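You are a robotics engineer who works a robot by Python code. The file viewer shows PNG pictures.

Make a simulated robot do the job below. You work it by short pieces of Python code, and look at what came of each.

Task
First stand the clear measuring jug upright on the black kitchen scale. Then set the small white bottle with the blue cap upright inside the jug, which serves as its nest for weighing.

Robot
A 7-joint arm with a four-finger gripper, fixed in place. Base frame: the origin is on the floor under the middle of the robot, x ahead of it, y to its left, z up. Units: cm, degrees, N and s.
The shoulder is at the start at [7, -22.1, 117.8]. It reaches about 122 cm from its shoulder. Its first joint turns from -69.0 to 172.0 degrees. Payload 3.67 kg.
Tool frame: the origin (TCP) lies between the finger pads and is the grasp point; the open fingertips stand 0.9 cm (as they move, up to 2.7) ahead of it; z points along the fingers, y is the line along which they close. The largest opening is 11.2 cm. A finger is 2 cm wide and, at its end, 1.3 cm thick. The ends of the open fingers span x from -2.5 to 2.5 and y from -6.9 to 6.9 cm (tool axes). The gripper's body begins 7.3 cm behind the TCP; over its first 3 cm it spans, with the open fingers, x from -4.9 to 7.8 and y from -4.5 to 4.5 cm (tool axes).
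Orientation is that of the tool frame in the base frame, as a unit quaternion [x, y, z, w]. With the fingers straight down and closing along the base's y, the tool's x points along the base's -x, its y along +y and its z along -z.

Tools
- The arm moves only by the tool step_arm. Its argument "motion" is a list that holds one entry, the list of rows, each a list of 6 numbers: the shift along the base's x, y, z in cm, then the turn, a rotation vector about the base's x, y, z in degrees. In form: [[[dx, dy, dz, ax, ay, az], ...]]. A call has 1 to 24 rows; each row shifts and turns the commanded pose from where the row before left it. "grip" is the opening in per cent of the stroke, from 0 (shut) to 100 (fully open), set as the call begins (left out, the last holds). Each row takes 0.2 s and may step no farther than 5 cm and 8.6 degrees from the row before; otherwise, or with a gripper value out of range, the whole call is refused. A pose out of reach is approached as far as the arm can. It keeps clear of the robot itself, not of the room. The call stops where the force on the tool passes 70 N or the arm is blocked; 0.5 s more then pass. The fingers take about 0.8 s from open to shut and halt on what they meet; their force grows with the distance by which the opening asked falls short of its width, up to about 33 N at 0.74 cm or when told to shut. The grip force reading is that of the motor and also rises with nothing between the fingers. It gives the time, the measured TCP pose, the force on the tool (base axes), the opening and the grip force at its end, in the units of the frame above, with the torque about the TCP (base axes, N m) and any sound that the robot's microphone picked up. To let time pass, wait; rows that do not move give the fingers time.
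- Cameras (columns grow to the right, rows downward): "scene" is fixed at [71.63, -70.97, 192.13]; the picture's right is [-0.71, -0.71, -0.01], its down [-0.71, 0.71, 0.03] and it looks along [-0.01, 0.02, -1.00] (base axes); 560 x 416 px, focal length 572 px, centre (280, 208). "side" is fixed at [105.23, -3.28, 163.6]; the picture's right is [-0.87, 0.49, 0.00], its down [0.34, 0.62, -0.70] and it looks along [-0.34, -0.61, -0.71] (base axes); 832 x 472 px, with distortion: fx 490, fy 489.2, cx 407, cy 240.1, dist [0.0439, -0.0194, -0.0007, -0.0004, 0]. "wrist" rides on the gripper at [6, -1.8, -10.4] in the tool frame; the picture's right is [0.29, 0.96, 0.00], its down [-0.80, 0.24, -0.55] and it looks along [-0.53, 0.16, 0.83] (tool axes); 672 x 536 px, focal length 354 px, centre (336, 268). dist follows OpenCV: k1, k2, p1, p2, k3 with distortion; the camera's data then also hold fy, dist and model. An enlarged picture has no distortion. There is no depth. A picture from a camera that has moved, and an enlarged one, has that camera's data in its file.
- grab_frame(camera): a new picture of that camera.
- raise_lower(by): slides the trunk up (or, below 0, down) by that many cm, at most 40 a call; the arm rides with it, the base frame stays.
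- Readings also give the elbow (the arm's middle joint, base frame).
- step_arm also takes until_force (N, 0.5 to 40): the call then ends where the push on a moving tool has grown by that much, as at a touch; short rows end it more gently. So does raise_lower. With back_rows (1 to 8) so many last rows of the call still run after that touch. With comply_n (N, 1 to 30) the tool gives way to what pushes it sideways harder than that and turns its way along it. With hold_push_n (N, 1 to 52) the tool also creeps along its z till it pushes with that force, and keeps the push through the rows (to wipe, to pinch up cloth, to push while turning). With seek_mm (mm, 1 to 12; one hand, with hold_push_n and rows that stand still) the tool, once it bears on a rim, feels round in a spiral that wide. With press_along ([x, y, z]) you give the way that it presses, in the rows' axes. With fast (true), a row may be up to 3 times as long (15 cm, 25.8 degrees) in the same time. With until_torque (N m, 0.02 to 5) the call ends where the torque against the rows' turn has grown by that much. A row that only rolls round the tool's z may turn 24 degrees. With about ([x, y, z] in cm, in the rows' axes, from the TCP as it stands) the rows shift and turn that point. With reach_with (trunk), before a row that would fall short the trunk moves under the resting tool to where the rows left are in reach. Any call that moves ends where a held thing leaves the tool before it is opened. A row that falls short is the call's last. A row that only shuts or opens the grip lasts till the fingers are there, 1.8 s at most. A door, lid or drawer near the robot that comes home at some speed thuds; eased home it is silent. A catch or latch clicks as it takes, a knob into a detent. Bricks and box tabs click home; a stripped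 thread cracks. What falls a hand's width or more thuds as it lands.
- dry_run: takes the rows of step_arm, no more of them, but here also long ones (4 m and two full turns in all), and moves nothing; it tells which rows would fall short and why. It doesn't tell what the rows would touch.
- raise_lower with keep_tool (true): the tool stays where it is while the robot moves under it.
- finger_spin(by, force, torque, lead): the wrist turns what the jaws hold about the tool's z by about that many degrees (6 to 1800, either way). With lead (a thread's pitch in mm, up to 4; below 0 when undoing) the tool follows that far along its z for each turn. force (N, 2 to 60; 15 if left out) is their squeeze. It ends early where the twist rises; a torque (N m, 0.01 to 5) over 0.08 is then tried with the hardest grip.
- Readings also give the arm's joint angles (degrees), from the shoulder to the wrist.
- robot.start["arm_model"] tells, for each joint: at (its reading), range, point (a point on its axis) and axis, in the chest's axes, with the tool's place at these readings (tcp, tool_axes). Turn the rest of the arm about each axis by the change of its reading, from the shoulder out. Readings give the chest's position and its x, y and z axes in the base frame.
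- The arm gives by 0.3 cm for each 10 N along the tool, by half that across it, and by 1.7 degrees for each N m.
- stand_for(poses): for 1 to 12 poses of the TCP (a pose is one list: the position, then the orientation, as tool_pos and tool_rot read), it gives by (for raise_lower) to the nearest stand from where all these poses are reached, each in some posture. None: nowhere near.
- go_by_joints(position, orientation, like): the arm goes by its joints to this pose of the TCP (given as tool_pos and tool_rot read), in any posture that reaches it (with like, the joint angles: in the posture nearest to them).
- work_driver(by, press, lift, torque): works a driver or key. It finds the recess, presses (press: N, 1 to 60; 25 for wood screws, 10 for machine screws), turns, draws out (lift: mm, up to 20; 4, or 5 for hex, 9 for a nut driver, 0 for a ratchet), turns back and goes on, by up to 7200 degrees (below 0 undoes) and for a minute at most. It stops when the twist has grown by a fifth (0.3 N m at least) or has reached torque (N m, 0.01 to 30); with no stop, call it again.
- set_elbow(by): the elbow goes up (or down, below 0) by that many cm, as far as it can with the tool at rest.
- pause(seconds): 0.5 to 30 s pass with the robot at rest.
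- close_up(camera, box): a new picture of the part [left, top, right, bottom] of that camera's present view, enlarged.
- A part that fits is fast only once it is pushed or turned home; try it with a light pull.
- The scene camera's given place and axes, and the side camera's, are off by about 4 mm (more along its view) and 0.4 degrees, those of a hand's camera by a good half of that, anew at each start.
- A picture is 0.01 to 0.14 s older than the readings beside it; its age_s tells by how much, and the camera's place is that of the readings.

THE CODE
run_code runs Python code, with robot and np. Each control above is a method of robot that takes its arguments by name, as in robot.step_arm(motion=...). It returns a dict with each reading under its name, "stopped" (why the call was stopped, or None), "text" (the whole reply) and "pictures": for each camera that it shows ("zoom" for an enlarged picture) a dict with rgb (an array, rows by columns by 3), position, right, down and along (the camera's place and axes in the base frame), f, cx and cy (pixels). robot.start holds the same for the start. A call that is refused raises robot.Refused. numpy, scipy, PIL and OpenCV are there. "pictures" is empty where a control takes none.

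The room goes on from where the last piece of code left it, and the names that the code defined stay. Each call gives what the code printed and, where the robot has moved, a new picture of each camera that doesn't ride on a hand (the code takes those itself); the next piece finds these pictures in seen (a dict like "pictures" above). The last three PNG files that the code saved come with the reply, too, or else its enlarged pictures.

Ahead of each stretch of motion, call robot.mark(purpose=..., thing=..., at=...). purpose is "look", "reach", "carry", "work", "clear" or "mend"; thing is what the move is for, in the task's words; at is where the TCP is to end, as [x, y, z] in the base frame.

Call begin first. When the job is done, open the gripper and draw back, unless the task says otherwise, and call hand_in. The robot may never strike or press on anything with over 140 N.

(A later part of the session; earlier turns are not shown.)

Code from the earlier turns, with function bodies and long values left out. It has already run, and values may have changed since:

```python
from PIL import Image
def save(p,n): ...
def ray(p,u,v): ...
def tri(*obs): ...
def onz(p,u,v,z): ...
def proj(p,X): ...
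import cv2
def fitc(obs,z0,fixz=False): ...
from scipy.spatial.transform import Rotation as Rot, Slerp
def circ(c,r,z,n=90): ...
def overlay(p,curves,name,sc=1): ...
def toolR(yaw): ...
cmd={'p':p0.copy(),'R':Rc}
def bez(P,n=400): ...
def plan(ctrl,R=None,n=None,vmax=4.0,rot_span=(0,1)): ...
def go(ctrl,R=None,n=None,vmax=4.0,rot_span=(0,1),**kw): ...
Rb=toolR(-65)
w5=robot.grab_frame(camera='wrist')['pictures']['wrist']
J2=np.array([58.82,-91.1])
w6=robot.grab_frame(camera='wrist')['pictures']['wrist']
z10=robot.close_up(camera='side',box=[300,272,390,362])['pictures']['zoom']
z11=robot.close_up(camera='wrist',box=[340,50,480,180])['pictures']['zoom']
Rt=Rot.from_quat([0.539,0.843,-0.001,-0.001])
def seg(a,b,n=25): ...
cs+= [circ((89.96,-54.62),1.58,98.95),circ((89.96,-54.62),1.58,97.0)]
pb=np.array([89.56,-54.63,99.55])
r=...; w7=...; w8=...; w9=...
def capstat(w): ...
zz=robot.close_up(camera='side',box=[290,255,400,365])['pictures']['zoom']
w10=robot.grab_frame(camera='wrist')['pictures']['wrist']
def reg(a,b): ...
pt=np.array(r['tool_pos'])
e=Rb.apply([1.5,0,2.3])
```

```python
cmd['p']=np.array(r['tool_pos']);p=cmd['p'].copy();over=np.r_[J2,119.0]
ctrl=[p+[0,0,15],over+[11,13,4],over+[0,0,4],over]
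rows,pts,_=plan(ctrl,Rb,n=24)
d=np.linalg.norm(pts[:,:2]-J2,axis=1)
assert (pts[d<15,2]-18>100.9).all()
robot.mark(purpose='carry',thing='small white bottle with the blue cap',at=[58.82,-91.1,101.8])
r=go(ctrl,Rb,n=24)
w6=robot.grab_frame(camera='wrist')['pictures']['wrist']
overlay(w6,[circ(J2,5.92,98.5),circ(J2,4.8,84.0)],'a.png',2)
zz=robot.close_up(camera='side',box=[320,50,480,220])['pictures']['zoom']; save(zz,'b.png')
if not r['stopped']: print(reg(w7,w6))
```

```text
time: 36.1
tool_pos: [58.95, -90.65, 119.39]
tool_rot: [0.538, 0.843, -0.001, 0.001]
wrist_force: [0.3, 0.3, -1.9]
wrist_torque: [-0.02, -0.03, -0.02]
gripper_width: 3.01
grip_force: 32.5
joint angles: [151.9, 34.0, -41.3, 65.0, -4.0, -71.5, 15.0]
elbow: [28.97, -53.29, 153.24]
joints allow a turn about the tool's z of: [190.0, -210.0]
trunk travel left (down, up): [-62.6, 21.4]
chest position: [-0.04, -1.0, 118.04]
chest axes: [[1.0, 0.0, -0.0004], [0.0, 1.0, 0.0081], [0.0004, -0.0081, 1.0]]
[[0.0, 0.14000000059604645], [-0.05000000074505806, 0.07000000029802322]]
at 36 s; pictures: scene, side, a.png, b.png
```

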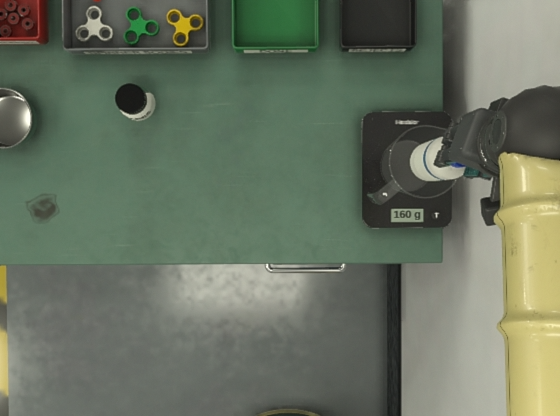

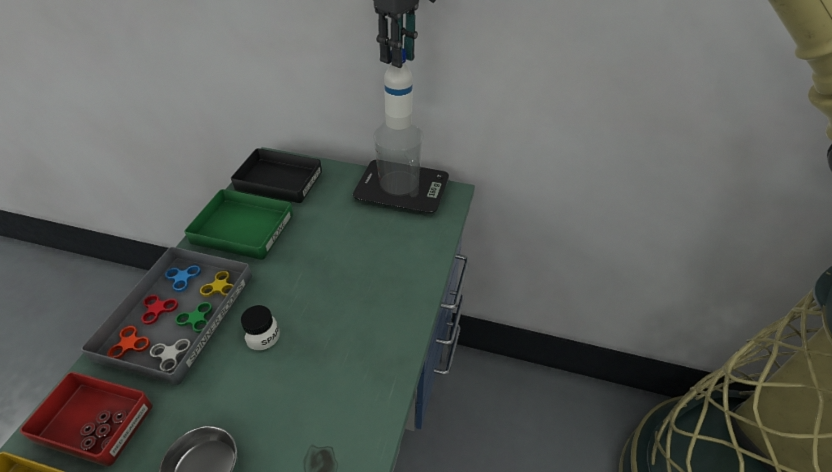

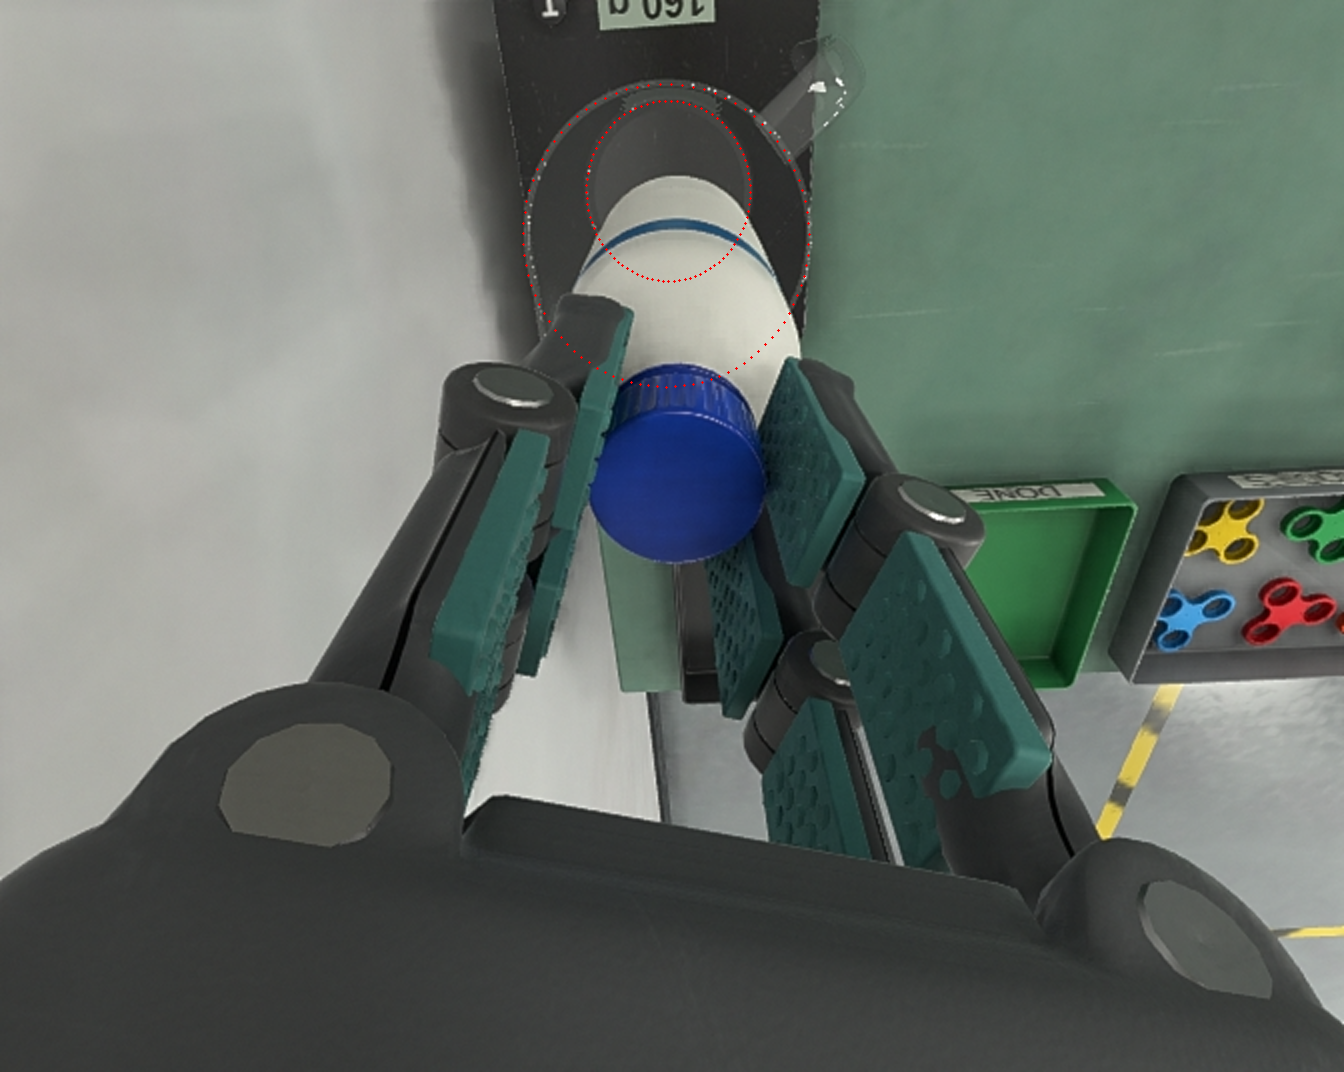

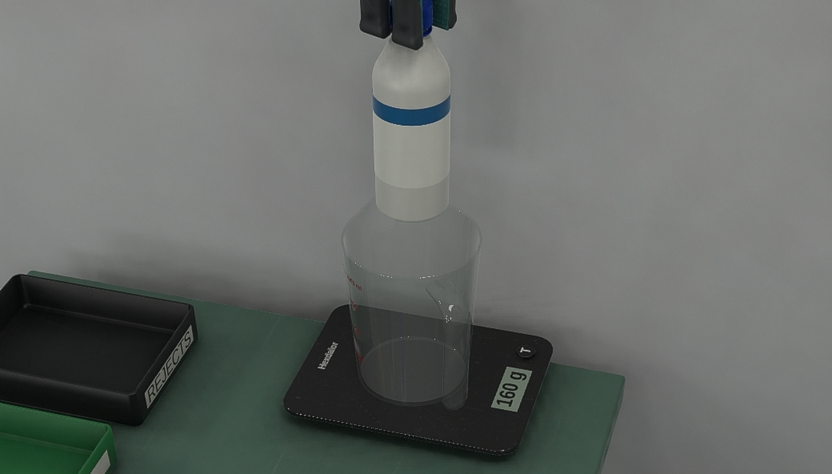

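```python
robot.mark(purpose='carry',thing='small white bottle with the blue cap',at=[58.82,-91.1,101.8])
r=go([np.r_[J2+[0.03,-0.05],102.9]],Rb,n=13)
if not r['stopped']:
    rows=[[0,0,-0.25,0,0,0]]*2+[[0,0,-0.13,0,0,0]]*12
    r=robot.step_arm(motion=[rows],until_force=2.5);print(r['text'])
w11=robot.grab_frame(camera='wrist')['pictures']['wrist'];save(w11,'a.png')
zz=robot.close_up(camera='side',box=[335,95,475,220])['pictures']['zoom']; save(zz,'b.png')
```

```text
time: 39.8
tool_pos: [58.86, -90.96, 103.01]
tool_rot: [0.538, 0.843, -0.001, 0.002]
wrist_force: [0.6, 0.8, -2.5]
wrist_torque: [-0.03, 0.01, 0.05]
gripper_width: 3.01
grip_force: 32.3
joint angles: [145.1, 38.4, -38.6, 72.0, -3.3, -57.3, 14.7]
elbow: [31.82, -56.13, 148.7]
joints allow a turn about the tool's z of: [190.0, -220.0]
trunk travel left (down, up): [-62.6, 21.4]
chest position: [0.12, -1.48, 117.94]
chest axes: [[1.0, 0.0, -0.0004], [0.0, 0.9999, 0.0123], [0.0004, -0.0123, 0.9999]]
time: 42.2
tool_pos: [58.79, -90.83, 101.92]
tool_rot: [0.537, 0.843, -0.001, 0.002]
wrist_force: [0.5, -0.3, -1.7]
wrist_torque: [0.0, -0.01, 0.01]
gripper_width: 3.01
grip_force: 32.5
joint angles: [144.1, 39.4, -38.1, 71.4, -3.2, -56.9, 14.4]
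elbow: [32.14, -56.99, 147.71]
joints allow a turn about the tool's z of: [190.0, -220.0]
trunk travel left (down, up): [-62.6, 21.4]
chest position: [0.1, -0.93, 117.83]
chest axes: [[1.0, 0.0, -0.0005], [0.0, 1.0, 0.008], [0.0005, -0.008, 1.0]]
stopped in row 9: the force on the tool changed by as much as was asked; the commanded pose now lies on the row's line, as far along as the tool got
at 42 s; pictures: scene, side, a.png, b.png
```

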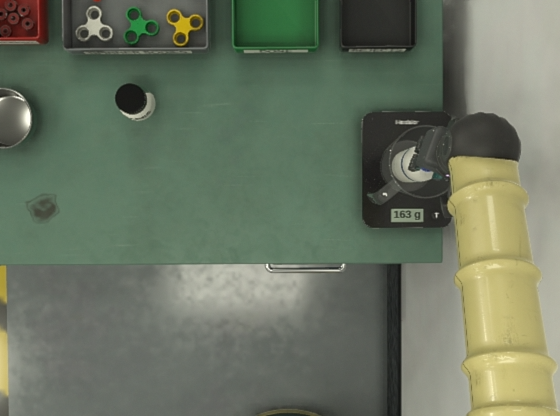

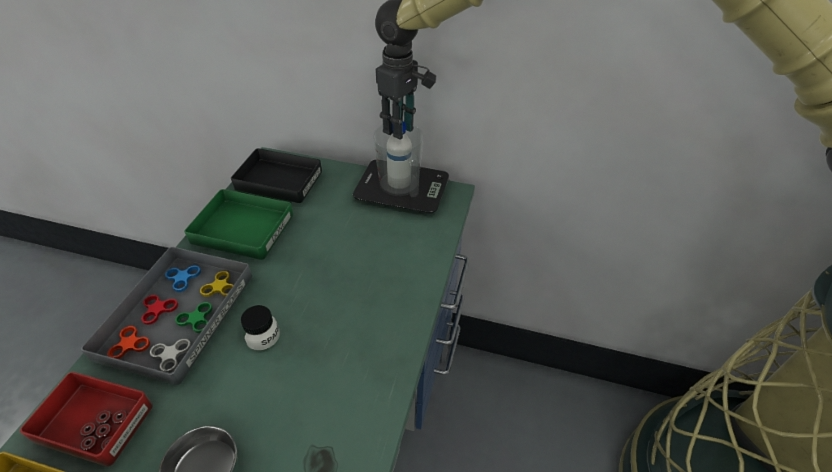

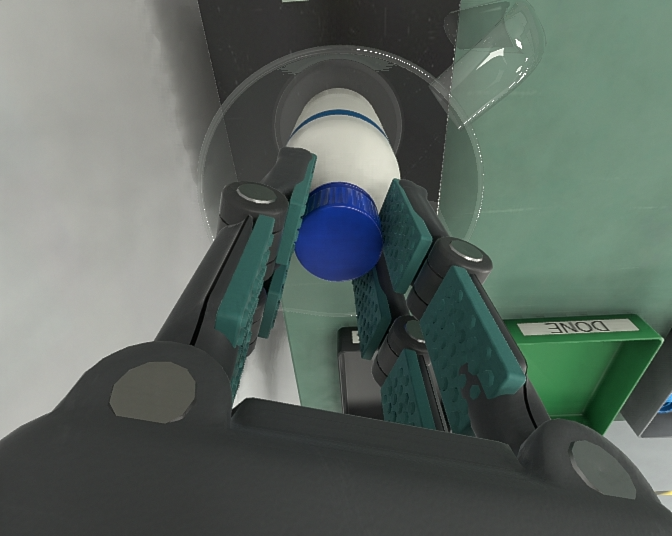

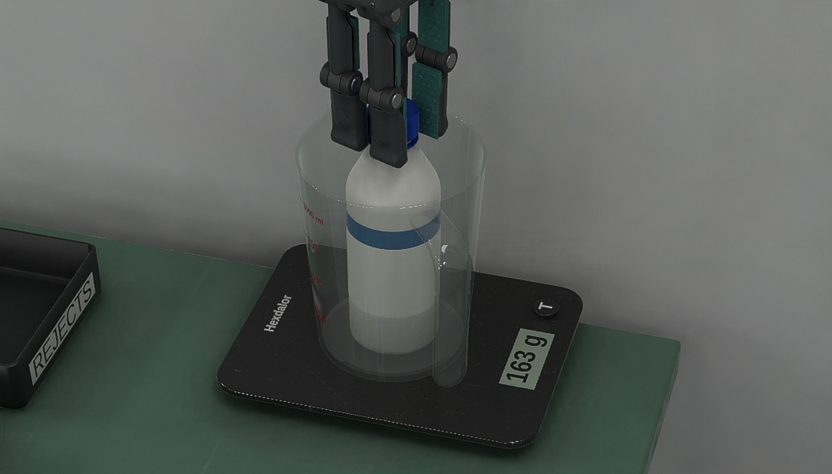

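```python
r=robot.step_arm(motion=[[[0,0,-0.1,0,0,0]]]);print(r['tool_pos'],r['wrist_force'])
p=np.array(r['tool_pos']);end=p+[8,8,13]
robot.mark(purpose='clear',thing='small white bottle with the blue cap',at=end.round(2).tolist())
r=robot.step_arm(motion=[[[0]*6]],grip=55);print(r['tool_pos'],r['gripper_width'],r['stopped'])
cmd['p']=p.copy()
assert r['gripper_width']>5.5
r=go([p+[0,0,8],p+[0,0,12],end],Rb,n=9,grip=100)
za=robot.close_up(camera='side',box=[335,95,475,220])['pictures']['zoom']; save(za,'a.png')
zb=robot.close_up(camera='scene',box=[345,100,485,235])['pictures']['zoom']; save(zb,'b.png')
wz=robot.grab_frame(camera='wrist')['pictures']['wrist'];save(wz,'c.png')
```

```text
[58.82, -90.88, 101.87] [-0.5, -0.2, 0.5]
[58.76, -91.26, 101.46] 6.14 None
time: 46.9
tool_pos: [66.76, -83.53, 114.24]
tool_rot: [0.539, 0.842, 0.002, -0.002]
wrist_force: [-0.2, -0.2, -0.2]
wrist_torque: [-0.02, 0.01, -0.03]
gripper_width: 11.19
grip_force: 0.0
joint angles: [144.8, 30.7, -35.5, 67.0, -0.3, -67.7, 19.7]
elbow: [34.59, -50.19, 151.62]
joints allow a turn about the tool's z of: [180.0, -220.0]
trunk travel left (down, up): [-62.6, 21.4]
chest position: [0.07, -0.4, 117.85]
chest axes: [[1.0, 0.0, -0.0006], [0.0, 1.0, 0.0035], [0.0006, -0.0035, 1.0]]
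at 47 s; pictures: scene, side, a.png, b.png, c.png
```

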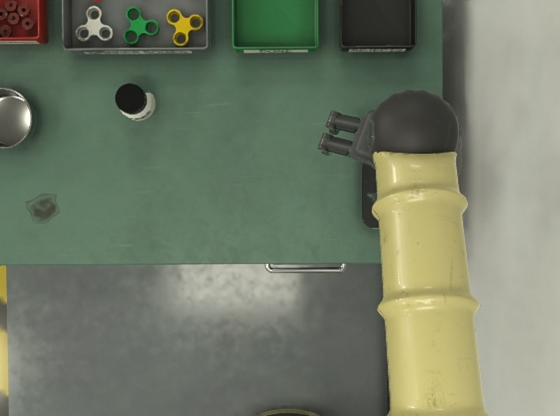

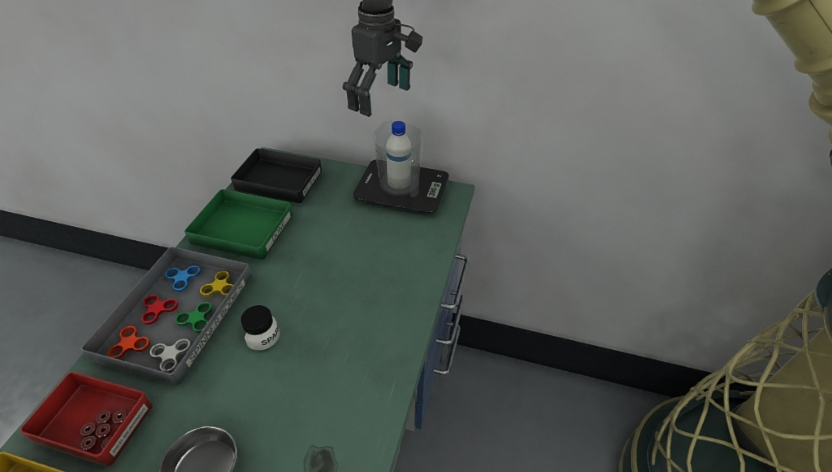

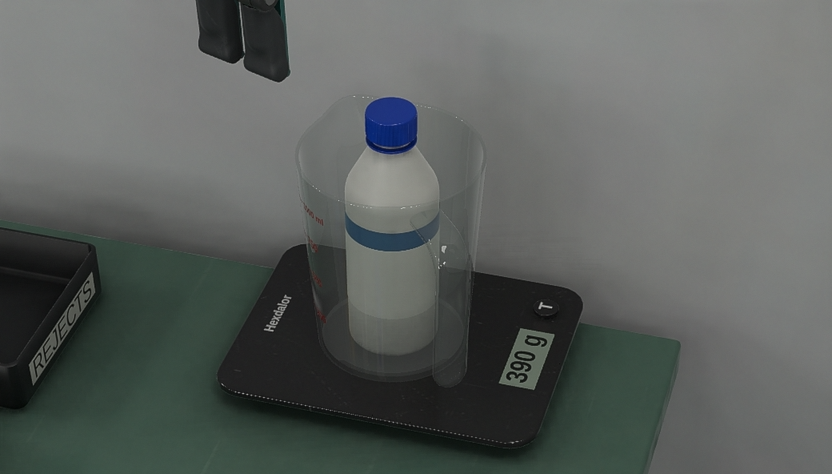

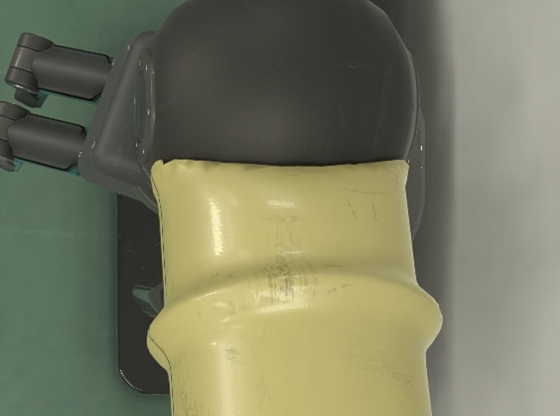

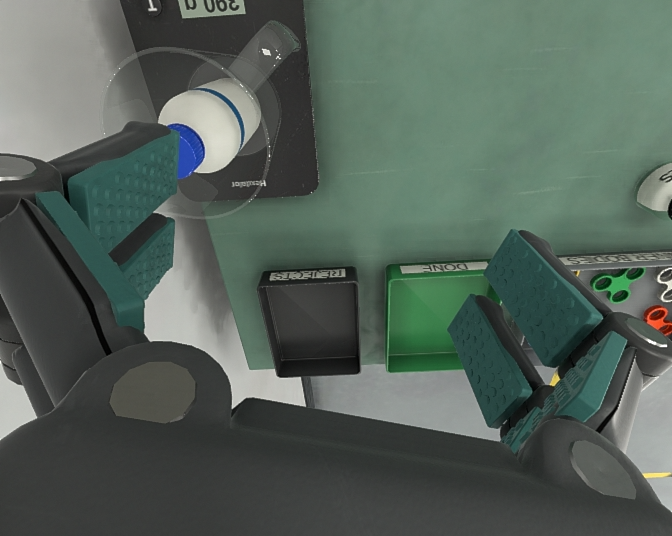

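Request:
hand_in()

```text
Handed in.
```

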